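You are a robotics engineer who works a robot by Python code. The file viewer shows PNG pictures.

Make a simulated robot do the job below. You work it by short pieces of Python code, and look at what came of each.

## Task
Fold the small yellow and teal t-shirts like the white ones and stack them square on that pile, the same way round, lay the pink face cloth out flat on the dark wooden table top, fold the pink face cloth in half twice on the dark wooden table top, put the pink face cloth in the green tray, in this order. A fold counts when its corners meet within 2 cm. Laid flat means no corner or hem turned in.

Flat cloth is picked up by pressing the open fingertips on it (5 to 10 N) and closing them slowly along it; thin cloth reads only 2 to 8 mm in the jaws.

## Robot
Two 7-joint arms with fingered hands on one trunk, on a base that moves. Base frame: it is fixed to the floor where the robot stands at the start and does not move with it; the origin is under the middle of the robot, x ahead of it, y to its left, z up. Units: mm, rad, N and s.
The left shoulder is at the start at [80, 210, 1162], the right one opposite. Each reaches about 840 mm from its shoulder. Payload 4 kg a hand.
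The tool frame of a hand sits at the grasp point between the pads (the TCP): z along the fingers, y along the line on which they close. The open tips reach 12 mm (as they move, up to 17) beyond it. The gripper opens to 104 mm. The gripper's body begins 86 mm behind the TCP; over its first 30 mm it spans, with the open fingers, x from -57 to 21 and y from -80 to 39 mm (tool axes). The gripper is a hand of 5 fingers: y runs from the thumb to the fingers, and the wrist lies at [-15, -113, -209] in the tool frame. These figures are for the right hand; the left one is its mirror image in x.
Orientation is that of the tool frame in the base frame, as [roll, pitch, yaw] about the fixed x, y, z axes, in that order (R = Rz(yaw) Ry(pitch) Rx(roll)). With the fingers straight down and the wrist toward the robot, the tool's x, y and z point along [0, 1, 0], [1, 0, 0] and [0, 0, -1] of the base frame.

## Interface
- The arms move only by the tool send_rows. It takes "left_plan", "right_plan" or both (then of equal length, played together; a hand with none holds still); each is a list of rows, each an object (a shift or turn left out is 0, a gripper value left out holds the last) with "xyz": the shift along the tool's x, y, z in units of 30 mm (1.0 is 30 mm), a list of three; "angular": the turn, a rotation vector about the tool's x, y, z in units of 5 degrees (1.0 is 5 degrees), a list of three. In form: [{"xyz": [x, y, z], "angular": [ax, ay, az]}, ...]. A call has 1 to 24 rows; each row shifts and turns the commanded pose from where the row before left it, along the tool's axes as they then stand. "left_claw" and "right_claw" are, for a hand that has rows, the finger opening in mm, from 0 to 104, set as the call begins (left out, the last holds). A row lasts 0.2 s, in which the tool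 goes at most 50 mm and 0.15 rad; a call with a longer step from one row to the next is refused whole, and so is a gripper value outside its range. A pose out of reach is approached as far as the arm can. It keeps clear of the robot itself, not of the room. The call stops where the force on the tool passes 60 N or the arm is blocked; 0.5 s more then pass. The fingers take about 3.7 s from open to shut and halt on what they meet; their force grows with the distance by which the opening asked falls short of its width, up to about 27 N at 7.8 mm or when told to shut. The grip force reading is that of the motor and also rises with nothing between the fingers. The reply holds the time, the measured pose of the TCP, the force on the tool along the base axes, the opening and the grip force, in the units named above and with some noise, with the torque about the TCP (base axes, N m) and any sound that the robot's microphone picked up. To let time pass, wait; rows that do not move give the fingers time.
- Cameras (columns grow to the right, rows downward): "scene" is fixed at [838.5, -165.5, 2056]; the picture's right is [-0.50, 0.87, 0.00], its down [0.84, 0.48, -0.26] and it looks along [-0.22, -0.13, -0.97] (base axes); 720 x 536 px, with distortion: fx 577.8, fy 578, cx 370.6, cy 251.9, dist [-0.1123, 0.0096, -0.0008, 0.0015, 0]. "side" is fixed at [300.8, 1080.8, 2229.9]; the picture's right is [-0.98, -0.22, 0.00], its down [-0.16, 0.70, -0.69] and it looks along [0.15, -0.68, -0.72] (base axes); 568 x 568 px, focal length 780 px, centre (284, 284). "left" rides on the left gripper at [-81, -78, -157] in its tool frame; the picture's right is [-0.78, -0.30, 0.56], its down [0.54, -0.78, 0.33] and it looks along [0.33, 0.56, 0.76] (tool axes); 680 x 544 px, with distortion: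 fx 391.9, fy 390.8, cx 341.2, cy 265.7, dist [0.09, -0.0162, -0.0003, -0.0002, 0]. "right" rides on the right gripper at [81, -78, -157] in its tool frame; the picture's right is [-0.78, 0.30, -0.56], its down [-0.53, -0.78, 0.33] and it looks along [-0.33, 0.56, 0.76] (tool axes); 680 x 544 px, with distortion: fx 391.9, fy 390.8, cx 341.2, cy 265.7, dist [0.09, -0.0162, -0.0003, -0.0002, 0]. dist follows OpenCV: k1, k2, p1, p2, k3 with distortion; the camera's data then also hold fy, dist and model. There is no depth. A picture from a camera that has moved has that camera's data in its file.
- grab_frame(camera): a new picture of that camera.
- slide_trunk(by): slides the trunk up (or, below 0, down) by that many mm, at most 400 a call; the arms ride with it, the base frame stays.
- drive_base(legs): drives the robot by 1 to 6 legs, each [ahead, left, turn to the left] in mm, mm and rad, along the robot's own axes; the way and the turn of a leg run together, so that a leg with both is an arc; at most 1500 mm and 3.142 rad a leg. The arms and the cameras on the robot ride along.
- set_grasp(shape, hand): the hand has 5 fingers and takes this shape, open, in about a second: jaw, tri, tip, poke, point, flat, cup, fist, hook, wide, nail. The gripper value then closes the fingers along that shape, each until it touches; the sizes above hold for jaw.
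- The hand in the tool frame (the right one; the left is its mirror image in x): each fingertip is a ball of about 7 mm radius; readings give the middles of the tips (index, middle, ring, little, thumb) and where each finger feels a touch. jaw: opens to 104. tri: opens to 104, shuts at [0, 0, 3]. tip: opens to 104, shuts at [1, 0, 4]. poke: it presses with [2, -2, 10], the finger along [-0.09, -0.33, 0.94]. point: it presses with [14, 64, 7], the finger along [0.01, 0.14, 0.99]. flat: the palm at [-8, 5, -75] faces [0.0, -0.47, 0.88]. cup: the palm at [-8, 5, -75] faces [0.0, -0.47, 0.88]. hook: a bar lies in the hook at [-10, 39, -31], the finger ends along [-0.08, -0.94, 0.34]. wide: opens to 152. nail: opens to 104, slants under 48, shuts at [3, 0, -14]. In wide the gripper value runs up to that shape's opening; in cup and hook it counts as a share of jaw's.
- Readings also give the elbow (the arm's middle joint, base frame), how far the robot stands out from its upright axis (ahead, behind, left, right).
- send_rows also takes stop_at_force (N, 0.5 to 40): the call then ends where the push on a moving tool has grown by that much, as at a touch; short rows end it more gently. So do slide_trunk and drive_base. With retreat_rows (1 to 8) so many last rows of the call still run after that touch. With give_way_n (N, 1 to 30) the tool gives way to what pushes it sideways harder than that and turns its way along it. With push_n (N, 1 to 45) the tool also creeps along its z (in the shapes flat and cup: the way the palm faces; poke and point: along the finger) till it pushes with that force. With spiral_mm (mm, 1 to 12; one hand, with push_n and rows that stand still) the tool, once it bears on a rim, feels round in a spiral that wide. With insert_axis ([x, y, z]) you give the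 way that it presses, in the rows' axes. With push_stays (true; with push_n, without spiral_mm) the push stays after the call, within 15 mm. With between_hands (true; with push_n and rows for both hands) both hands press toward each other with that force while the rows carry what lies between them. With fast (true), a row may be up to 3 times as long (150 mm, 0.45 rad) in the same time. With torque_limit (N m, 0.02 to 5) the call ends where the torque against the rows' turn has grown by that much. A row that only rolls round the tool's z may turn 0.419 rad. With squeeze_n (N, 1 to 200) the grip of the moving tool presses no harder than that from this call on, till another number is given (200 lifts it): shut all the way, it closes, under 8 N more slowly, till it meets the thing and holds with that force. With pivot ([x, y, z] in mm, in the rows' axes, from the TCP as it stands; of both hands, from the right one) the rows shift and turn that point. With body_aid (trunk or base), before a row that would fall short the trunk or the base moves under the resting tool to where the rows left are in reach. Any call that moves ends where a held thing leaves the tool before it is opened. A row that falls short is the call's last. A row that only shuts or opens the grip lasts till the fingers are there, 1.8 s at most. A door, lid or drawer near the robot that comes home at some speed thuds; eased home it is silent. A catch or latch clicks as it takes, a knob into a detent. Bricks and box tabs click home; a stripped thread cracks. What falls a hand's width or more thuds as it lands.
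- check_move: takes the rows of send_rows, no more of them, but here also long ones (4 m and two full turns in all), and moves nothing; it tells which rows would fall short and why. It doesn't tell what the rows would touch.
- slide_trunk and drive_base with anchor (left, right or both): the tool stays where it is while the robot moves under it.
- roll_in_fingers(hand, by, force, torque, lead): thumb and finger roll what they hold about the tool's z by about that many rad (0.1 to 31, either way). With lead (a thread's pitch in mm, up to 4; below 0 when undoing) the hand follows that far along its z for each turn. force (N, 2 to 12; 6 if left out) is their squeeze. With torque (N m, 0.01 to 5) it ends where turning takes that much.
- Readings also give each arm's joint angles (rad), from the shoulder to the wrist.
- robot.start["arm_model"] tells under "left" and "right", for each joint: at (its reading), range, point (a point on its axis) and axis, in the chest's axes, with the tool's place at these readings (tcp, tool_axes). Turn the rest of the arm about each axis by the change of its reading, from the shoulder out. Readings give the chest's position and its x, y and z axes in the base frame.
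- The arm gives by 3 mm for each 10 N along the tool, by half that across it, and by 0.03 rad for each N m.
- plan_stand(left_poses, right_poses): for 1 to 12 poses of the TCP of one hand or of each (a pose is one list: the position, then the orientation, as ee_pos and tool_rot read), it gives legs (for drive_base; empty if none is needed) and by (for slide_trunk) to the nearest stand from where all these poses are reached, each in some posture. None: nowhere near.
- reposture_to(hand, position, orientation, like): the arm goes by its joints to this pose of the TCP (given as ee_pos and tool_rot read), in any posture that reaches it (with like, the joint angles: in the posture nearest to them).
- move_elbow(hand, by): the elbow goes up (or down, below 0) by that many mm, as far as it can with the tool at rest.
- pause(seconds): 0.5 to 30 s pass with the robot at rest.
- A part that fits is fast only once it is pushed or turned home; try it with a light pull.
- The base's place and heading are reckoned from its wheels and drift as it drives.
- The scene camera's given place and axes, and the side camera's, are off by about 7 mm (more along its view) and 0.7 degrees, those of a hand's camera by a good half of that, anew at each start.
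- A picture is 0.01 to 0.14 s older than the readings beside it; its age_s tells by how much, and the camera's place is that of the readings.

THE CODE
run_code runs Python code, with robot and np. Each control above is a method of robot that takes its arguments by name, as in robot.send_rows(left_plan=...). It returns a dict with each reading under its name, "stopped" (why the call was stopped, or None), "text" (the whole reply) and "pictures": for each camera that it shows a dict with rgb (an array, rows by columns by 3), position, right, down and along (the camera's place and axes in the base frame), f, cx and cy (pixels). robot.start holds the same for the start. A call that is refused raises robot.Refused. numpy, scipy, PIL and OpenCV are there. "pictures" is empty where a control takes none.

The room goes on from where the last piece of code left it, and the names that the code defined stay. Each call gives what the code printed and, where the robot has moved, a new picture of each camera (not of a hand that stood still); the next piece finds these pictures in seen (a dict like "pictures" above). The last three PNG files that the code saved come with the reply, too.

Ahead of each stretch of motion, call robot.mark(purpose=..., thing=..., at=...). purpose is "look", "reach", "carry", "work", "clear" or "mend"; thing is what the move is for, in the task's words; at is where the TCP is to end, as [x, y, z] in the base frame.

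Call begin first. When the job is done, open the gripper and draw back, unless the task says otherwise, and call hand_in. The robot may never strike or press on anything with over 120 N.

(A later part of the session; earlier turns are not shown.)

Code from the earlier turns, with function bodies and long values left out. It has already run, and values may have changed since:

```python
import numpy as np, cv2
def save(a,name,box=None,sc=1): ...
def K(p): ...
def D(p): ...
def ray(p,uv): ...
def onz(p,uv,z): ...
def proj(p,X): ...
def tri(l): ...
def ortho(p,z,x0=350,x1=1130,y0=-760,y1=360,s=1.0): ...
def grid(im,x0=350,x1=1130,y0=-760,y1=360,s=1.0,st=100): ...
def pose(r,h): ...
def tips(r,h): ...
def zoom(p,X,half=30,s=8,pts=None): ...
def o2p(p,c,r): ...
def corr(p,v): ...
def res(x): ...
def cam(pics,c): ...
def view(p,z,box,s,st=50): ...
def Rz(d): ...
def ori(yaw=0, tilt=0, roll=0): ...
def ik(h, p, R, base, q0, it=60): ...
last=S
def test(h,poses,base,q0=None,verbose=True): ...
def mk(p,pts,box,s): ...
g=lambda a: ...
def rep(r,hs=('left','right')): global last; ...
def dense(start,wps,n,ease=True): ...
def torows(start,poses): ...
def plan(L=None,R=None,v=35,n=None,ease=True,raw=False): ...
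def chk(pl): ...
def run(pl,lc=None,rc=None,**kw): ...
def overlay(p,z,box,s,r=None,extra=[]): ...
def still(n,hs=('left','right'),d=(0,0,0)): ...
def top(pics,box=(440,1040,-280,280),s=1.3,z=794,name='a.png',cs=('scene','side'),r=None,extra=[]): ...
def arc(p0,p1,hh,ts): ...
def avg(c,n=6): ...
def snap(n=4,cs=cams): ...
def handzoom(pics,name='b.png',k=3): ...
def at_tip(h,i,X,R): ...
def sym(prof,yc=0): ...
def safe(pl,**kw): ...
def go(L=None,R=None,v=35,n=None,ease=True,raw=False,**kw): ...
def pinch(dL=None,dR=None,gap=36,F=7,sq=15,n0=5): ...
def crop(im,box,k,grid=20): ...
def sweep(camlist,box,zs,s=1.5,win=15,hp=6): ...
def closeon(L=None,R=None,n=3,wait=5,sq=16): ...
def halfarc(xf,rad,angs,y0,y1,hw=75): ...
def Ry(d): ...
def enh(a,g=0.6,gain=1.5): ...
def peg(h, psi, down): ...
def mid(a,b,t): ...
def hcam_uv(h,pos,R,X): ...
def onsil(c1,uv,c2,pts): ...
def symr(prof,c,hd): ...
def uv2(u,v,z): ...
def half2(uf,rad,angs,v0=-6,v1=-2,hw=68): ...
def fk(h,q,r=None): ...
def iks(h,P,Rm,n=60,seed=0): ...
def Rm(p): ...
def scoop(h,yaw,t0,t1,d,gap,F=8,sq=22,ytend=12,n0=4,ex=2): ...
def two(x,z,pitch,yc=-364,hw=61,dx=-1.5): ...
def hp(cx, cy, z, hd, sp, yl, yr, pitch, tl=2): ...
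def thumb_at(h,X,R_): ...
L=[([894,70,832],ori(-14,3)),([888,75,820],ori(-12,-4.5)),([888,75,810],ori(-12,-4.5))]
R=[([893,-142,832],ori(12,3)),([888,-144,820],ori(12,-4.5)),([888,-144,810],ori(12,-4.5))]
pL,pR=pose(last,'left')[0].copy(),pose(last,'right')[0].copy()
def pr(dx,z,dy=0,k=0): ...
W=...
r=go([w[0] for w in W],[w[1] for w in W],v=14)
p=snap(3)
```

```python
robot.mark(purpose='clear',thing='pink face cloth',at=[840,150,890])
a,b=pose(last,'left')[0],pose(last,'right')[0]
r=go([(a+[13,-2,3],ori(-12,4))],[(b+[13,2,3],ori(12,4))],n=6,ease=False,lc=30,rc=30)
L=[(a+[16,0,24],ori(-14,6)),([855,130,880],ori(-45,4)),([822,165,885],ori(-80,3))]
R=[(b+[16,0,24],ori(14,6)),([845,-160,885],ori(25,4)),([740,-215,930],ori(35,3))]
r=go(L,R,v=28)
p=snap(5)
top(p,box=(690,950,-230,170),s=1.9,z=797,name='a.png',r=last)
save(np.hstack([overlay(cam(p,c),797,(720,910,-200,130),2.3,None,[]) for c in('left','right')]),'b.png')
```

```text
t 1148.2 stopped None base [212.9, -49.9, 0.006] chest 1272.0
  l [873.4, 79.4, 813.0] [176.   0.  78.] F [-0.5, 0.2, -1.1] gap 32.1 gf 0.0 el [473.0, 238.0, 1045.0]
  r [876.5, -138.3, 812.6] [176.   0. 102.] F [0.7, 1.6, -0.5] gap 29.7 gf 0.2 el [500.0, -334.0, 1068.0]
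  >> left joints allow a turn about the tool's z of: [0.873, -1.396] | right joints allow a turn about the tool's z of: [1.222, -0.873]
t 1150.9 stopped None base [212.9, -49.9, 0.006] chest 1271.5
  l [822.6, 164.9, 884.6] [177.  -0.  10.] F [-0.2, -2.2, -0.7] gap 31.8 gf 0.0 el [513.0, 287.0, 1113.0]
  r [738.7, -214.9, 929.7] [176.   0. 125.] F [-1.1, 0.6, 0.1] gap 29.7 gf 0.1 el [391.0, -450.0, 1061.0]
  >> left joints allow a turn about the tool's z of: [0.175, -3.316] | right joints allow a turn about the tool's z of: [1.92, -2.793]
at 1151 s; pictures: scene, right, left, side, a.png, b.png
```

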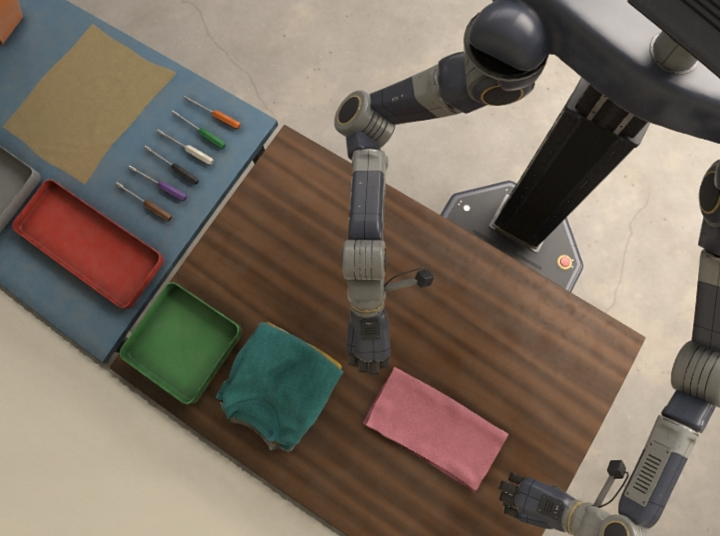

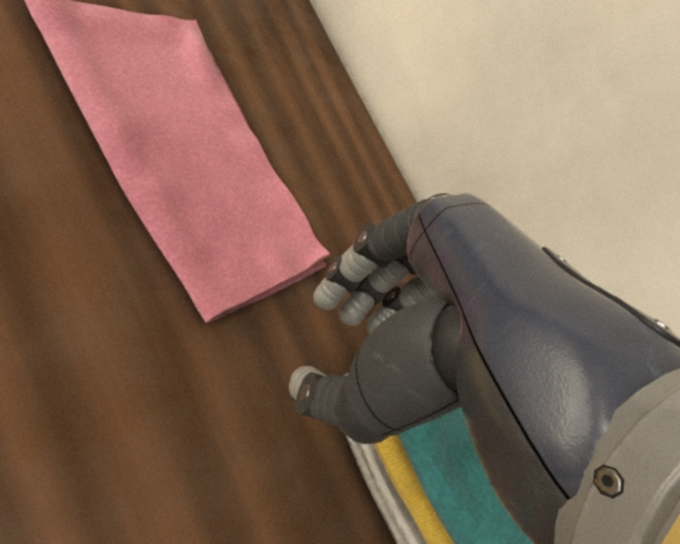

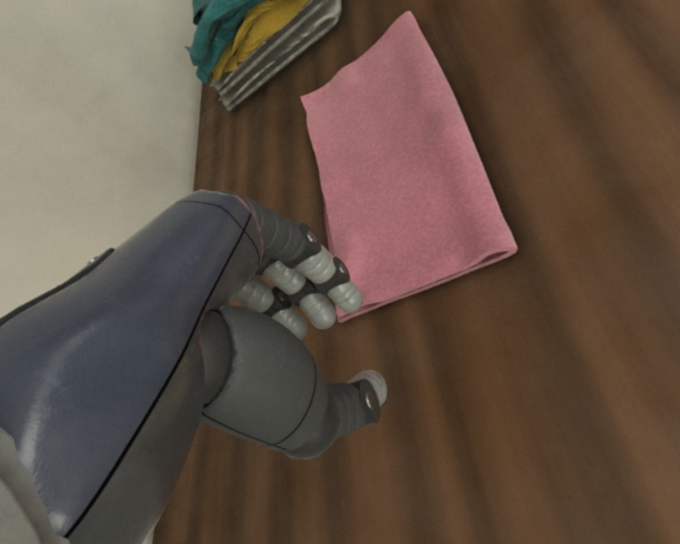

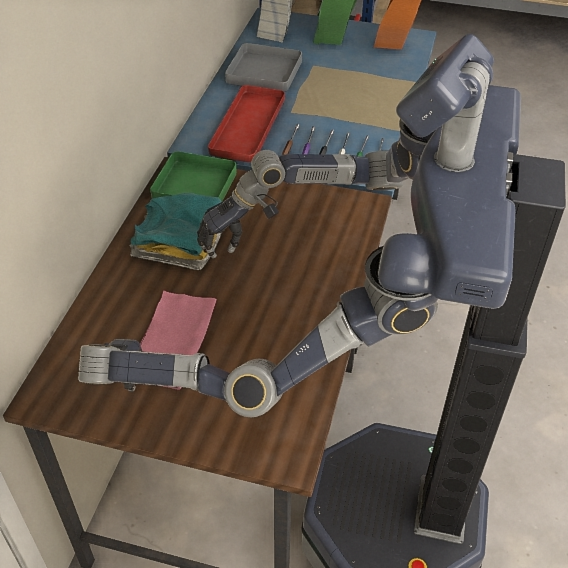

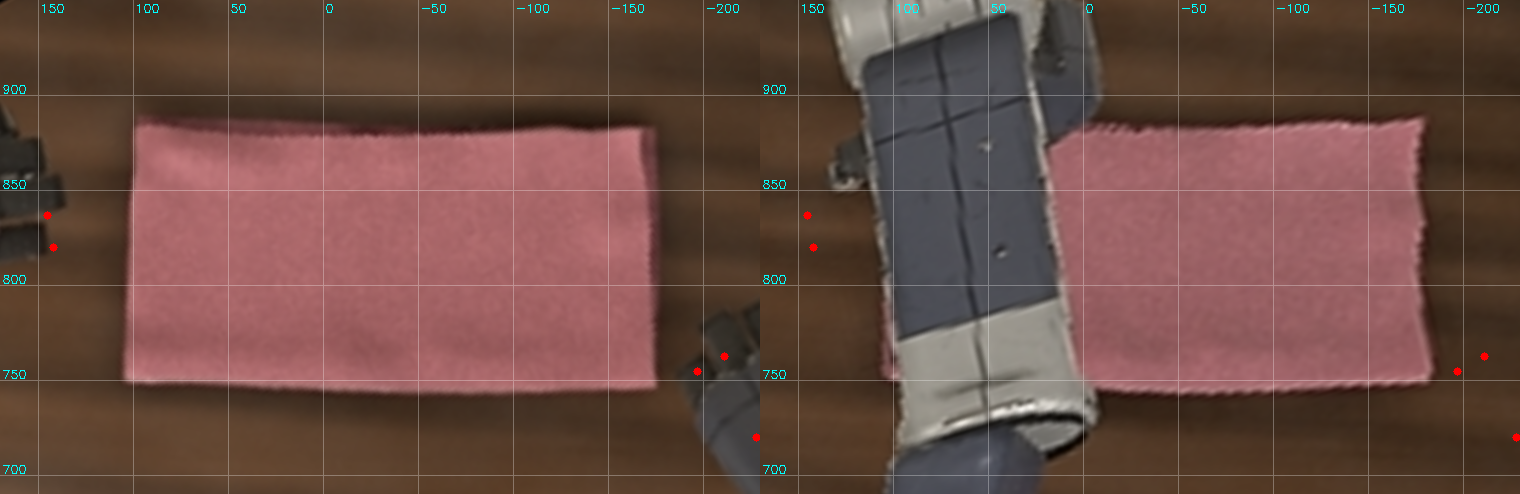

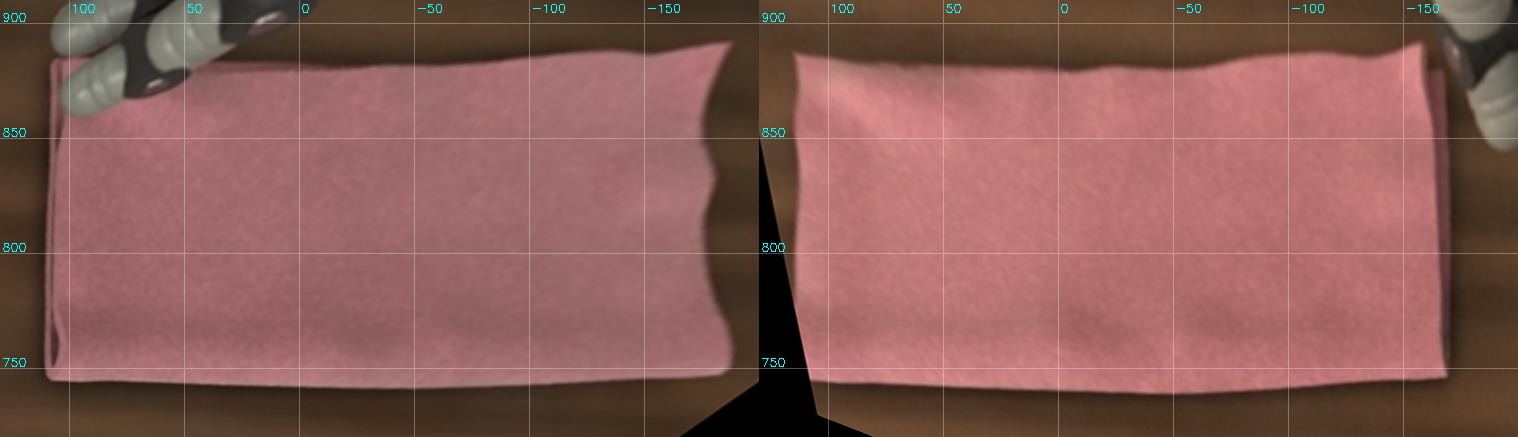

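```python
robot.mark(purpose='work',thing='pink face cloth, turn for second fold',at=[703,-50,808])
L=[([808,70,872],ori(-94,2)),([797,5,838],ori(-100,2)),([797,0,813],ori(-100,2))]
T=[([797-94*t,0-50*t,808],ori(-100+85*t,2)) for t in(0.25,0.5,0.75,1)]
print(robot.check_move(**plan(L+T,None,raw=True))['text'][:200])
r=go(L,None,v=26,lc=70)
r=run(still(4,['left']),push_n=3)
print(tips(r,'left').round(1))
```

```text
every row is in reach
left fingertips at the last pose, as now bent (base frame): [[722.0, -61.0, 804.0], [727.0, -45.0, 805.0], [732.0, -29.0, 808.0], [736.0, -14.0, 820.0], [680.0, -44.0, 804.0]]
t 1154.2 stopped None base [212.9, -49.9, 0.006] chest 1271.9
  l [797.4, 0.1, 812.6] [178.   0. -10.] F [0.0, -0.8, -0.5] gap 68.4 gf 0.1 el [553.0, 165.0, 1124.0]
  >> left joints allow a turn about the tool's z of: [0.0, -3.142]
t 1155.2 stopped None base [212.9, -49.9, 0.006] chest 1272.0
  l [796.6, 0.2, 808.8] [178.   0. -10.] F [0.1, -0.2, 2.0] gap 68.4 gf 0.1 el [554.0, 161.0, 1125.0]
  >> left_mean force: [-0.12, -0.58, 0.74] | right_mean force: [1.2, 1.71, 0.53] | left joints allow a turn about the tool's z of: [0.0, -3.142]
[[783.3 -40.2 806.1]
 [799.2 -43.4 806.3]
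 [816.8 -45.9 810. ]
 [830.8 -48.7 823. ]
 [803.8  43.  804.7]]
at 1155 s; pictures: scene, left, side
```

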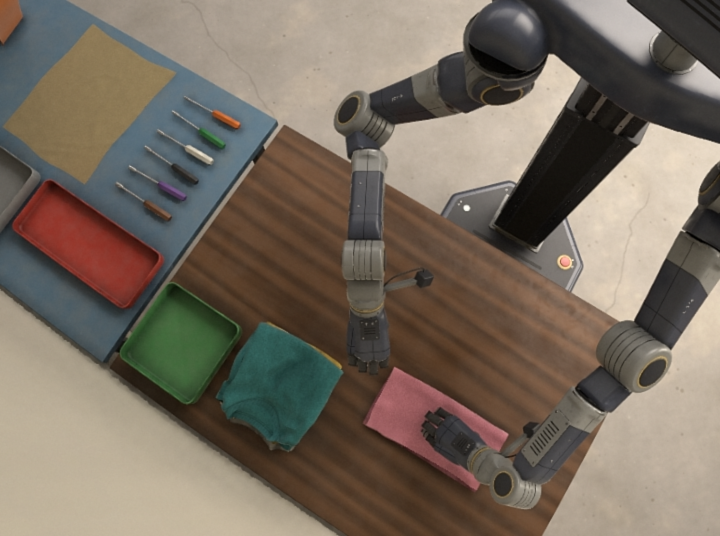

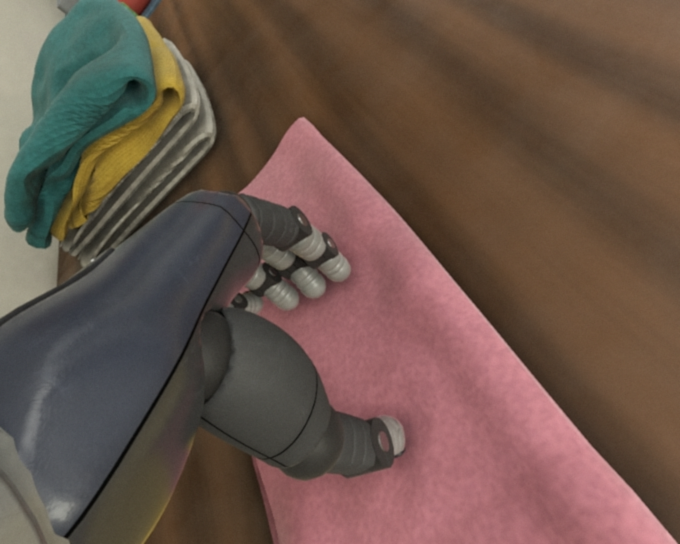

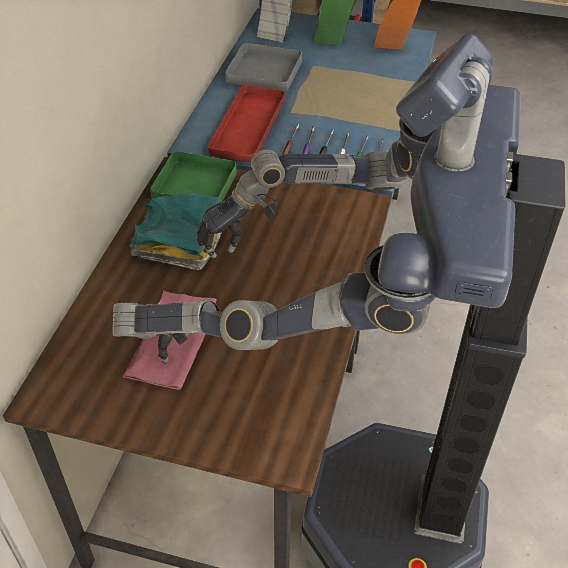

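```python
def tw(t): return ([797-94*t,0-50*t,807.3],ori(-100+85*t,1))
r=run(plan([tw(0.02),tw(0.2),tw(0.4)],None,n=8,ease=False),push_n=3)
print(tips(r,'left').round(1))
```

```text
t 1157.3 stopped None base [212.9, -49.9, 0.006] chest 1272.0
  l [758.0, -20.4, 807.3] [179.  -0.  24.] F [1.0, 0.1, 2.9] gap 49.8 gf 3.7 el [456.0, 235.0, 1032.0]
  >> left joints allow a turn about the tool's z of: [0.873, -2.793]
[[764.7 -50.3 805.3]
 [782.2 -47.7 804.9]
 [796.8 -38.6 808.6]
 [809.9 -32.8 818.5]
 [746.5   5.7 803.3]]
at 1157 s; pictures: scene, left, side
```

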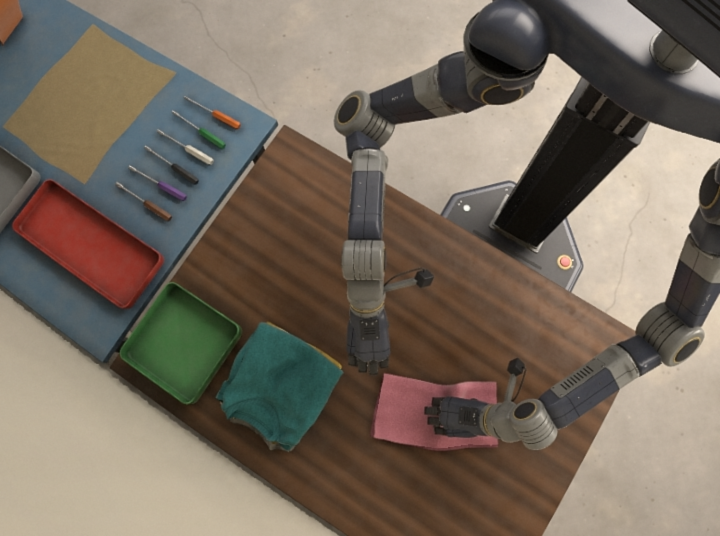

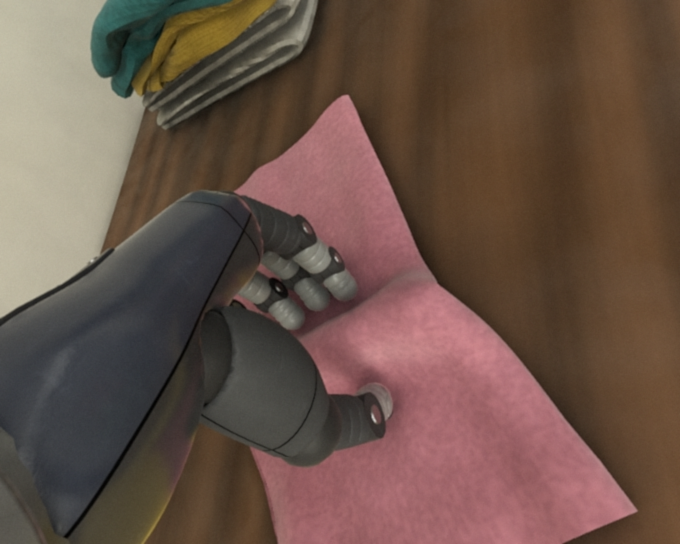

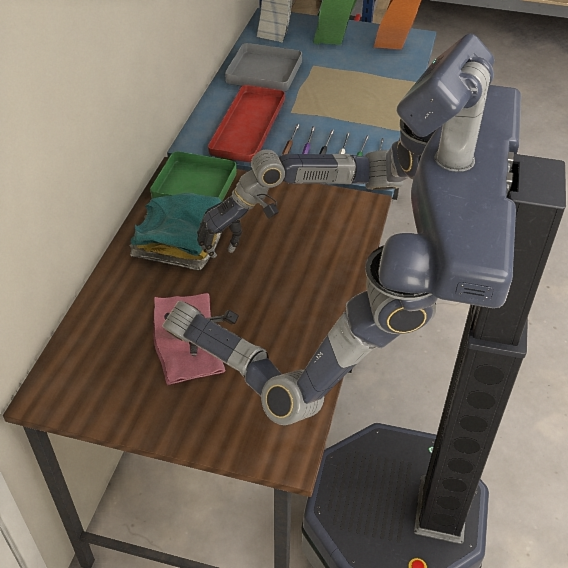

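```python
def tw(t): return ([797-94*t,0-50*t,808.5],ori(-100+85*t,0))
r=run(plan([tw(0.42),tw(0.55),tw(0.7)],None,n=8,ease=False),lc=74)
print(tips(r,'left').round(1))
```

```text
t 1159.9 stopped None base [212.9, -49.9, 0.006] chest 1272.0
  l [731.5, -35.0, 808.1] [180.   0.  50.] F [2.6, 0.1, 1.7] gap 57.3 gf 1.3 el [405.0, 221.0, 1000.0]
  >> left joints allow a turn about the tool's z of: [1.571, -2.269]
[[754.1 -61.5 804.2]
 [768.5 -51.9 805. ]
 [774.6 -34.9 807.9]
 [786.  -25.8 820.7]
 [706.6 -13.4 804.9]]
at 1160 s; pictures: scene, left, side
```

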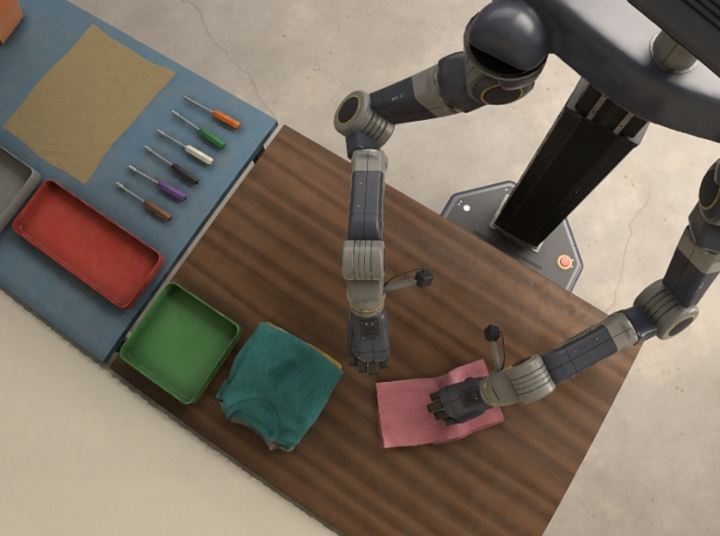

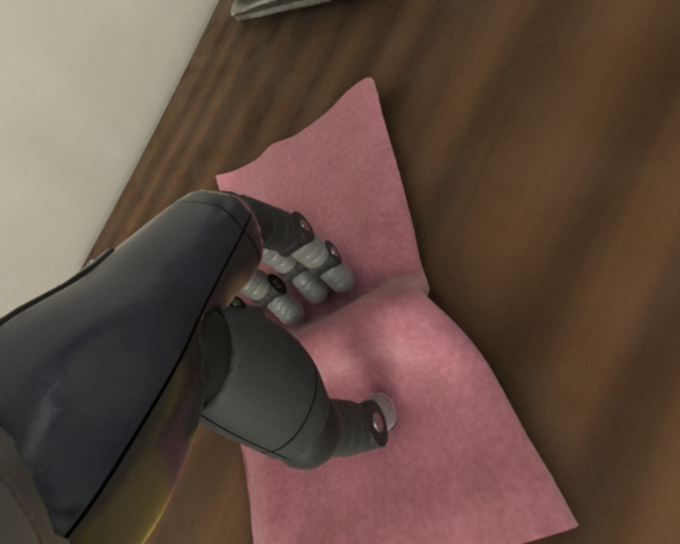

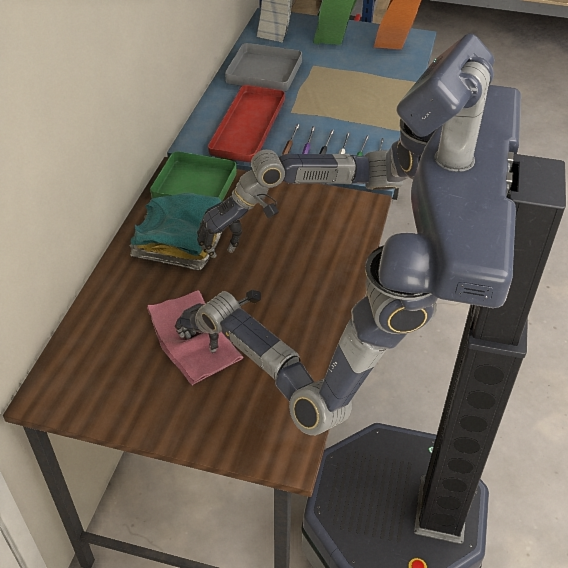

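```python
def tw(t): return ([797-94*t,0-50*t,809.3],ori(-100+85*t,0))
r=run(plan([tw(0.72),tw(0.88),tw(1.04)],None,n=8,ease=False),lc=80)
print(tips(r,'left').round(1))
p=snap(2)
top(p,box=(540,920,-230,170),s=1.9,z=797,name='a.png',r=last)
```

```text
t 1163.0 stopped None base [212.9, -49.9, 0.006] chest 1272.0
  l [699.8, -52.3, 807.7] [180.  -0.  78.] F [0.2, 2.1, 2.7] gap 66.3 gf 0.5 el [372.0, 190.0, 984.0]
  >> left joints allow a turn about the tool's z of: [2.443, -1.92]
[[738.  -66.  803.2]
 [741.7 -49.5 804. ]
 [740.  -31.9 807.4]
 [744.1 -18.7 819.5]
 [660.  -43.9 804.9]]
at 1163 s; pictures: scene, left, side, a.png
```

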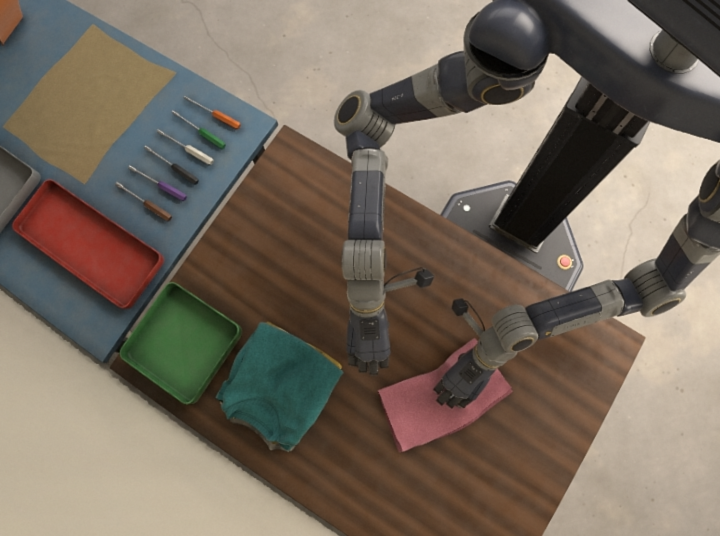

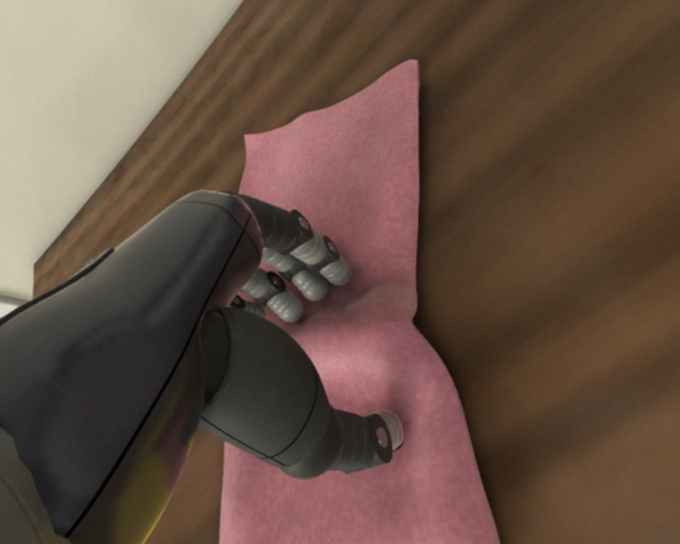

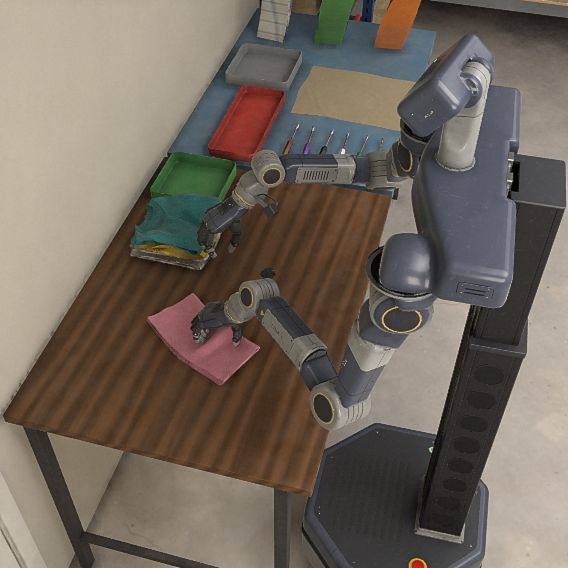

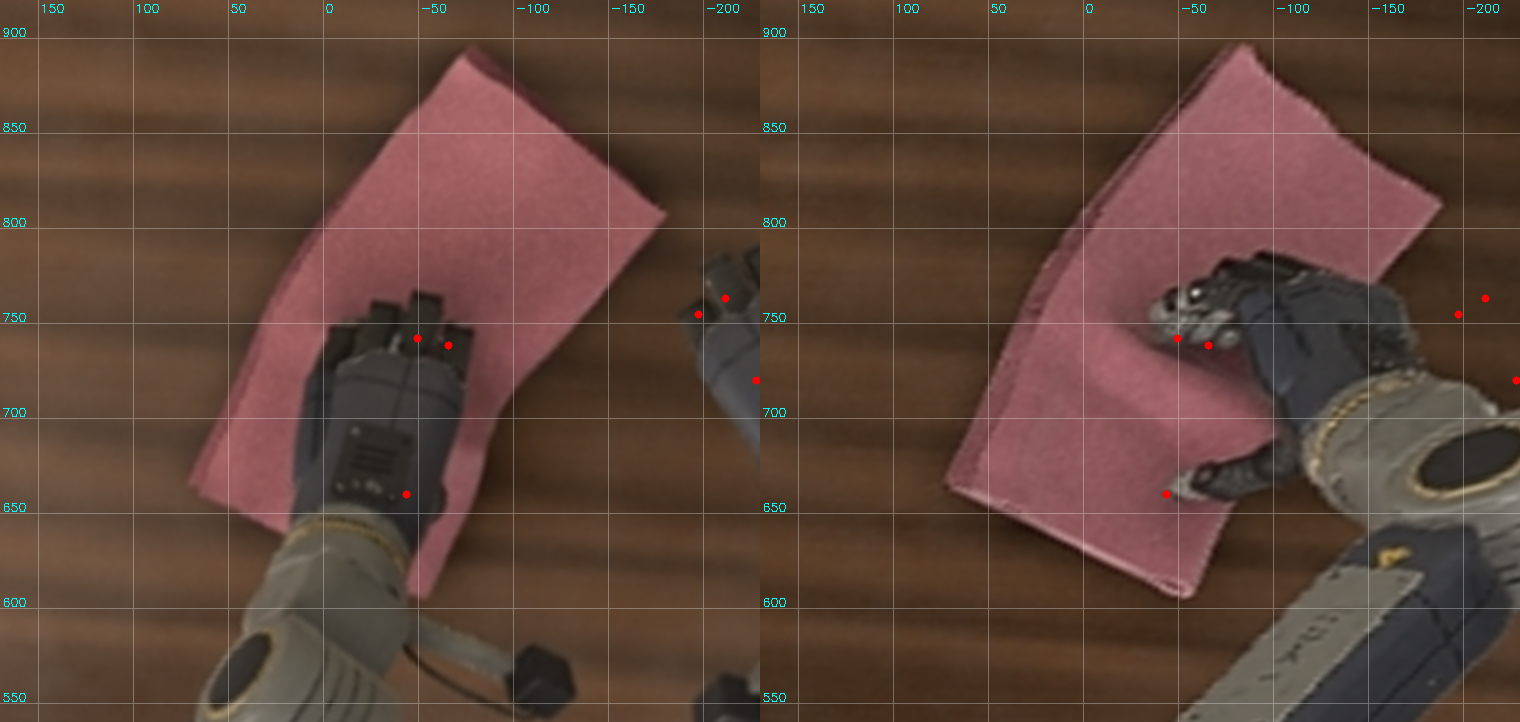

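```python
robot.mark(purpose='reach',thing='pink face cloth near corners',at=[655,95,880])
L=[([698,-50,835],ori(-13,0)),([680,20,880],ori(-36,2)),([655,100,885],ori(-58,3))]
R=[([700,-205,925],ori(32,3)),([620,-170,905],ori(24,3)),([575,-130,890],ori(18,3))]
r=go(L,R,v=28,lc=28,rc=28)
p=snap(5)
top(p,box=(540,920,-230,170),s=1.9,z=797,name='a.png',r=last)
save(np.hstack([overlay(cam(p,c),797,(580,910,-200,100),2.4,None,[]) for c in('left','right')]),'b.png')
```

```text
t 1164.1 stopped stopped in row 3 (left hand): the held thing left the tool; the commanded pose is now the measured one base [212.9, -49.9, 0.006] chest 1272.5
  l [694.7, -41.3, 848.8] [180.   0.  72.] F [0.6, -0.3, -1.7] gap 32.7 gf 6.9 el [368.0, 199.0, 984.0]
  r [701.9, -205.5, 923.9] [177.   0. 122.] F [1.3, 1.7, -0.3] gap 28.2 gf 0.0 el [361.0, -441.0, 1043.0]
  >> left joints allow a turn about the tool's z of: [2.967, -2.793] | right joints allow a turn about the tool's z of: [1.745, -3.142] | stopped in row 3 (left hand): the held thing left the tool; the commanded pose is now the measured one
Traceback (most recent call last):
  File "code377", line 4, in <module>
    r=go(L,R,v=28,lc=28,rc=28)
  File "code78", line 9, in go
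    def go(L=None,R=None,v=35,n=None,ease=True,raw=False,**kw): return safe(plan(L,R,v,n,ease,raw),**kw)
                                                                       ~~~~^^^^^^^^^^^^^^^^^^^^^^^^^^^^^
  File "code78", line 7, in safe
    if r['stopped'] or 'out of reach' in r['text']: raise RuntimeError('stopped/out of reach')
                                                    ^^^^^^^^^^^^^^^^^^^^^^^^^^^^^^^^^^^^^^^^^^
RuntimeError: stopped/out of reach
at 1164 s; pictures: scene, right, left, side
```

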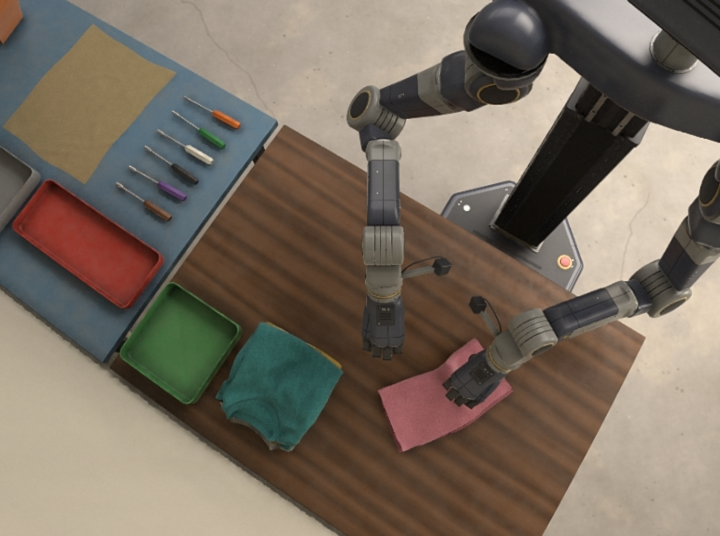

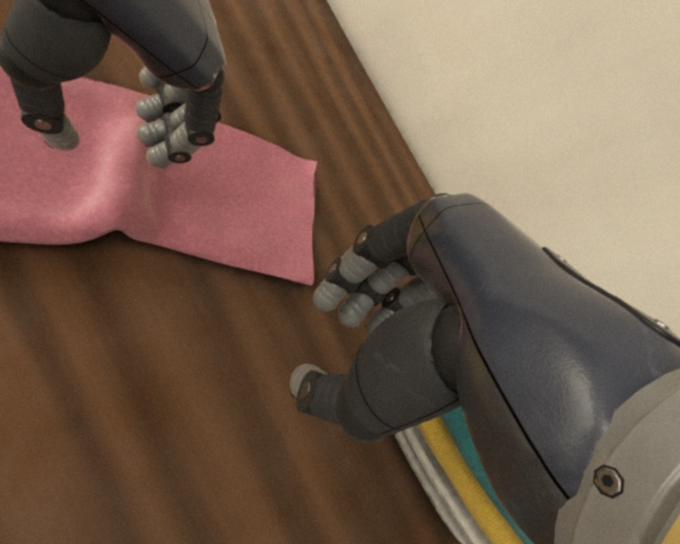

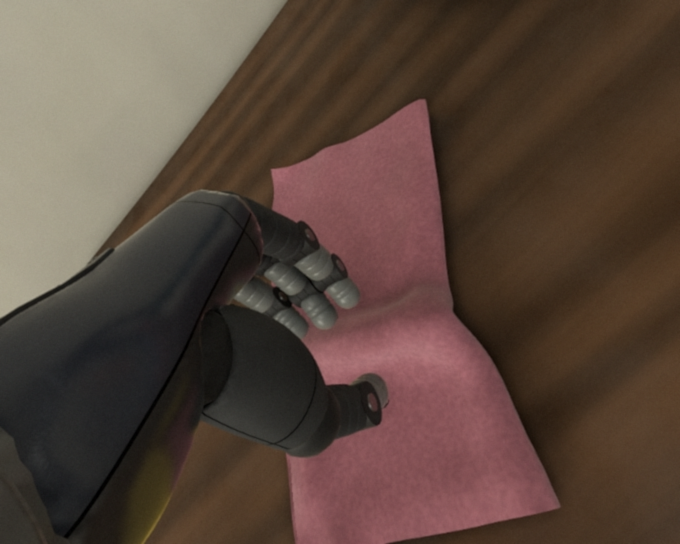

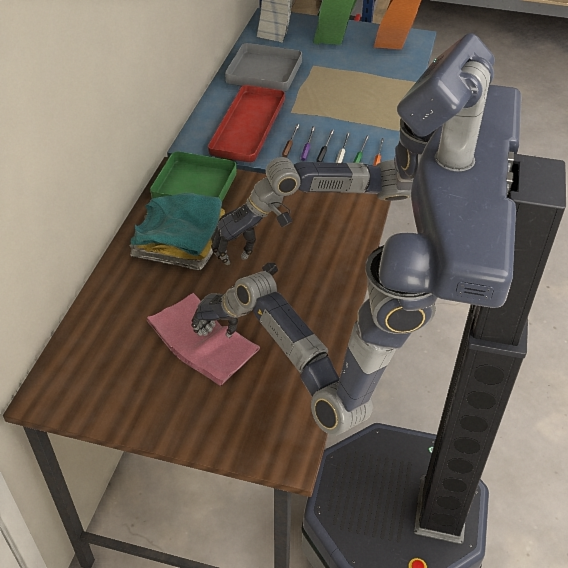

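```python
L=[([680,20,880],ori(-36,2)),([655,100,885],ori(-58,3))]
R=[([630,-175,905],ori(24,3)),([580,-125,890],ori(18,3))]
r=go(L,R,v=28,lc=28,rc=28)
p=snap(5)
top(p,box=(540,920,-230,170),s=1.9,z=797,name='a.png',r=last)
save(np.hstack([overlay(cam(p,c),797,(580,910,-200,100),2.4,None,[]) for c in('left','right')]),'b.png')
```

```text
t 1166.4 stopped None base [212.9, -49.9, 0.006] chest 1272.9
  l [654.7, 100.7, 885.3] [177.  -0.  32.] F [0.4, -1.0, -0.9] gap 29.4 gf 0.1 el [319.0, 216.0, 979.0]
  r [579.7, -124.4, 890.6] [177.   0. 108.] F [1.6, 0.3, 0.0] gap 28.2 gf 0.0 el [289.0, -407.0, 1010.9]
  >> left joints allow a turn about the tool's z of: [2.793, -2.269] | right joints allow a turn about the tool's z of: [2.618, -4.189]
at 1166 s; pictures: scene, right, left, side, a.png, b.png
```

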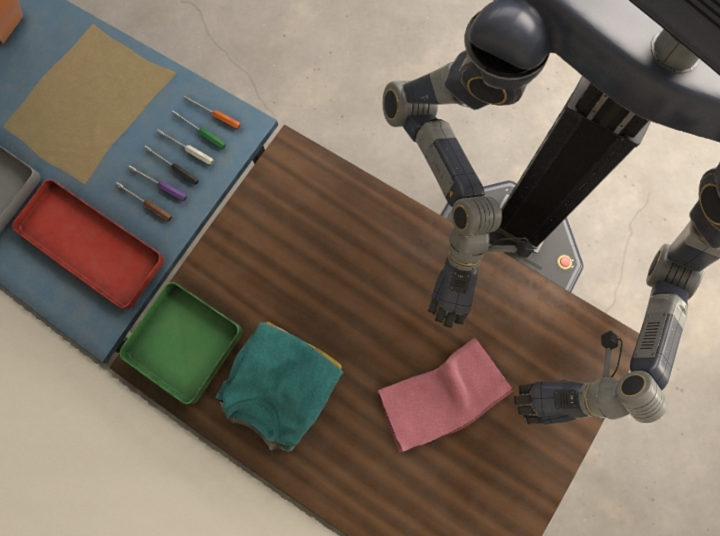

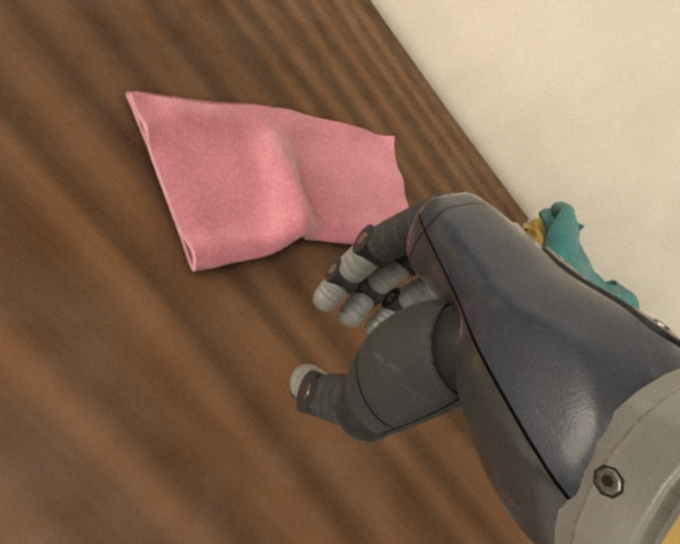

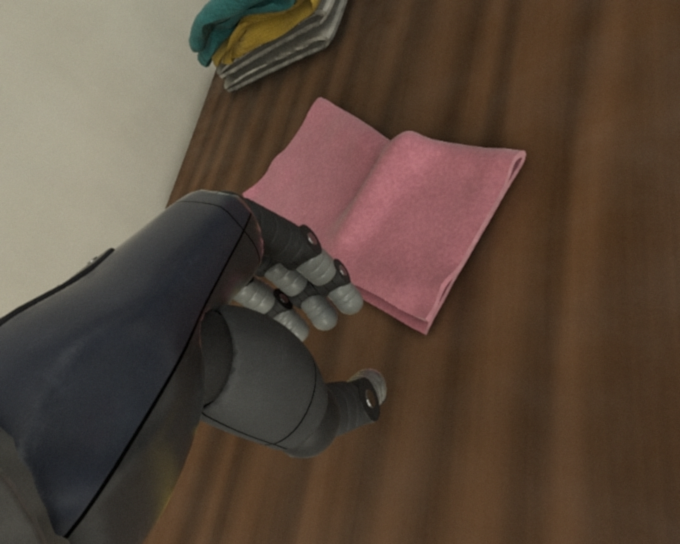

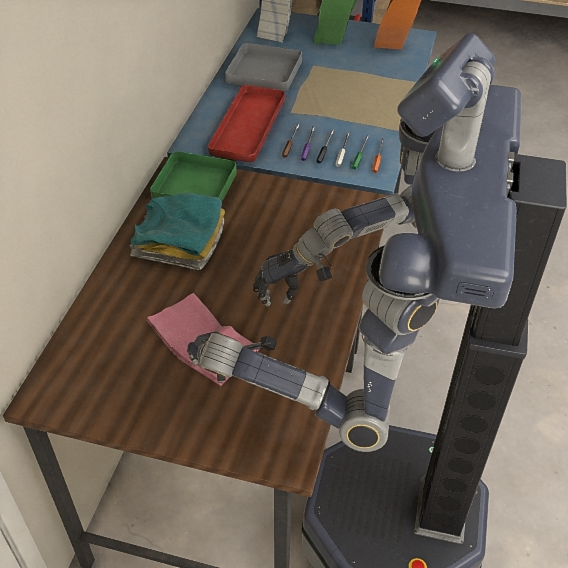

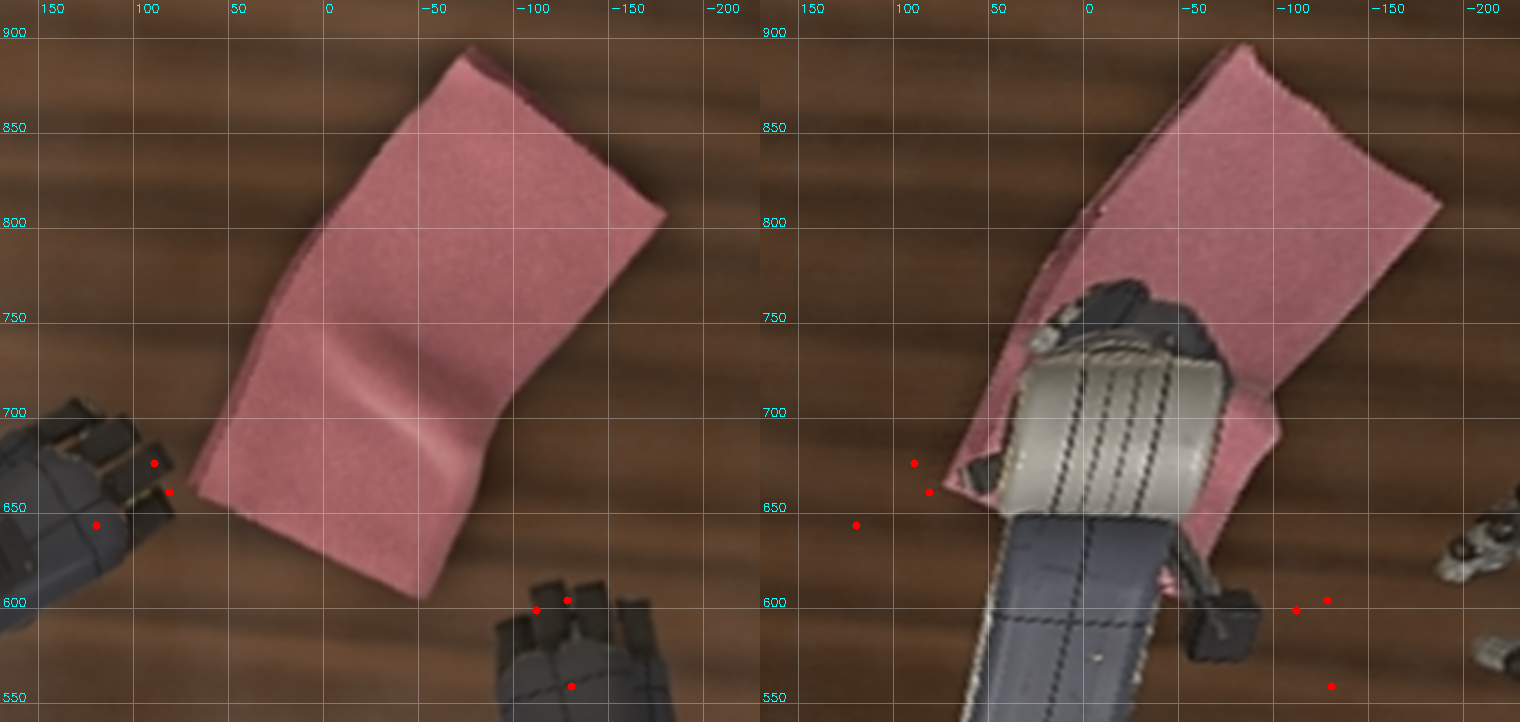

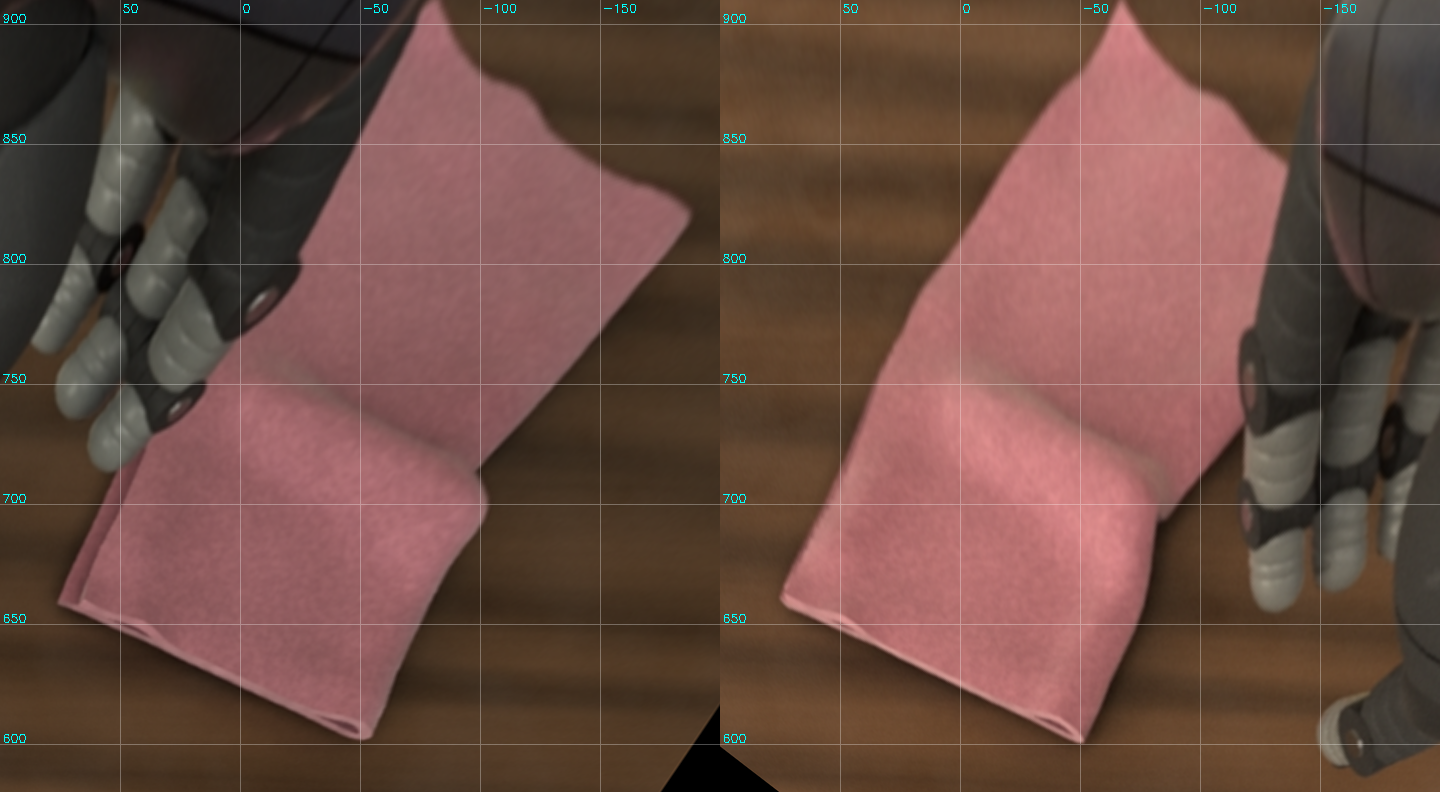

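```python
def dv(a): return np.array([np.cos(np.radians(a)),np.sin(np.radians(a)),0])
robot.mark(purpose='reach',thing='pink face cloth near corners',at=[660,55,806])
L=[([658,66,850],ori(-60,7)),([660.5,55,828],ori(-60,8))]
R=[([606,-58,852],ori(10,7)),([614,-43.7,828],ori(10,8))]
F=np.array([851.5,-127,0]); U=dv(-41); V=dv(49)
def f2(s,z,tl,hw=53,dy=35): 
    c=F-U*s+[0,0,z]; return (c+V*hw,ori(-41-dy,tl)),(c-V*hw,ori(-41+dy,tl))
W=[f2(235,850,14),f2(140,915,4),f2(60,875,-10),f2(25,822,-18)]
c=robot.check_move(**plan(L+[([662,52.5,806],ori(-60,18))]+[w[0] for w in W],R+[([617,-43,806],ori(10,18))]+[w[1] for w in W],raw=True)); print(c['text'][:500])
```

```text
left hand would fall short: row 7 (row 7: joint 4 at its end (1 is at the shoulder); short by 50.0 mm and 0.105 rad; no clear posture reaches the last pose from here; it does with the base 100.0 mm ahead and 0.0 to the left and the trunk moved by -150.0; with body_aid the robot looks for a place from which the rows are in reach)
left fingertips at the last pose, as now bent (base frame): [[867.0, -90.0, 812.0], [884.0, -86.0, 812.0], [900.0, -84.0, 814.0], [916.0, -85.0, 826.0], [863.0, -49.0, 8
at 1166 s; pictures: scene, side
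```

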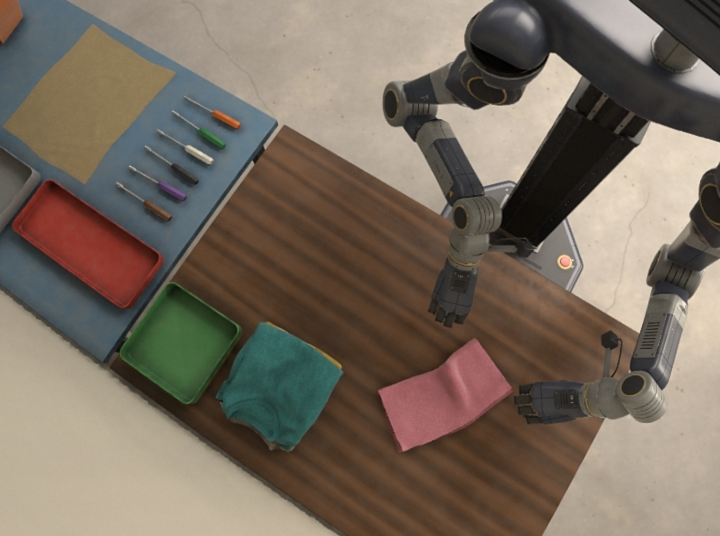

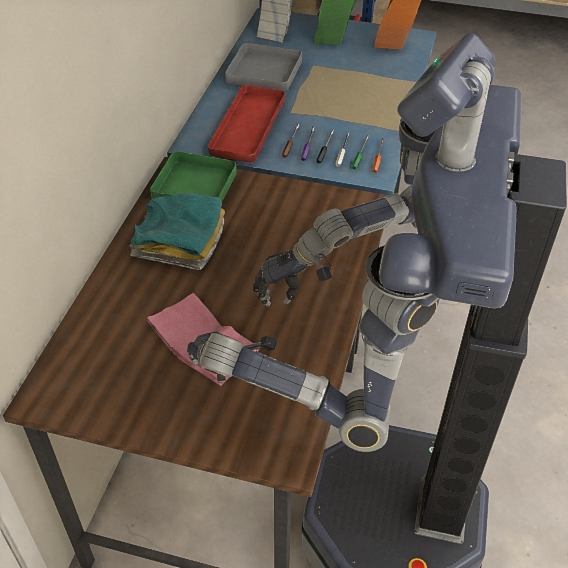

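```python
r=robot.drive_base(legs=[[62,-50,0]],anchor='both'); rep(r,['left','right'])
c=robot.check_move(**plan(L+[([662,52.5,806],ori(-60,18))]+[w[0] for w in W],R+[([617,-43,806],ori(10,18))]+[w[1] for w in W],raw=True)); print(c['text'][:300])
if 'every row' in c['text']:
    r=go(L,R,v=22,lc=27,rc=27)
    p=snap(3,('left','right'))
    ex=[tips(r,h)[i] for h in('left','right') for i in(0,1,4)]; print(np.round(ex))
    save(np.hstack([overlay(cam(p,c),796,(570,730,-90,100),3.8,None,ex) for c in('left','right')]),'b.png')
```

```text
t 1169.2 stopped None base [276.4, -98.0, 0.006] chest 1272.9
  l [654.8, 100.2, 885.3] [177.  -0.  32.] F [-0.8, 0.6, -0.9] gap 29.4 gf 0.1 el [340.0, 115.0, 973.0]
  r [579.3, -124.4, 890.5] [177.   0. 108.] F [0.7, 0.7, 0.0] gap 28.2 gf 0.1 el [364.0, -446.0, 1005.0]
every row is in reach
left fingertips at the last pose, as now bent (base frame): [[866.0, -90.0, 812.0], [883.0, -86.0, 812.0], [900.0, -83.0, 815.0], [916.0, -85.0, 827.0], [862.0, -49.0, 826.0]]
right fingertips at the last pose, as now bent (base frame): [[817.0, -147.0, 812.0], [816.0, -164.0, 
t 1171.8 stopped None base [276.4, -98.1, 0.006] chest 1273.0
  l [660.1, 55.3, 827.7] [172.  -0.  30.] F [0.4, 0.4, 0.1] gap 28.8 gf 0.0 el [321.0, 82.0, 976.0]
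  r [614.9, -43.7, 827.9] [172.   0. 100.] F [-0.7, 0.6, -0.7] gap 26.7 gf 0.0 el [371.0, -361.0, 977.0]
  >> left joints allow a turn about the tool's z of: [3.142, -1.745] | right joints allow a turn about the tool's z of: [2.793, -1.571]
[[666.  35. 827.]
 [680.  43. 827.]
 [650.  74. 822.]
 [633. -34. 827.]
 [636. -51. 826.]
 [595. -48. 822.]]
at 1172 s; pictures: scene, right, left, side, b.png
```

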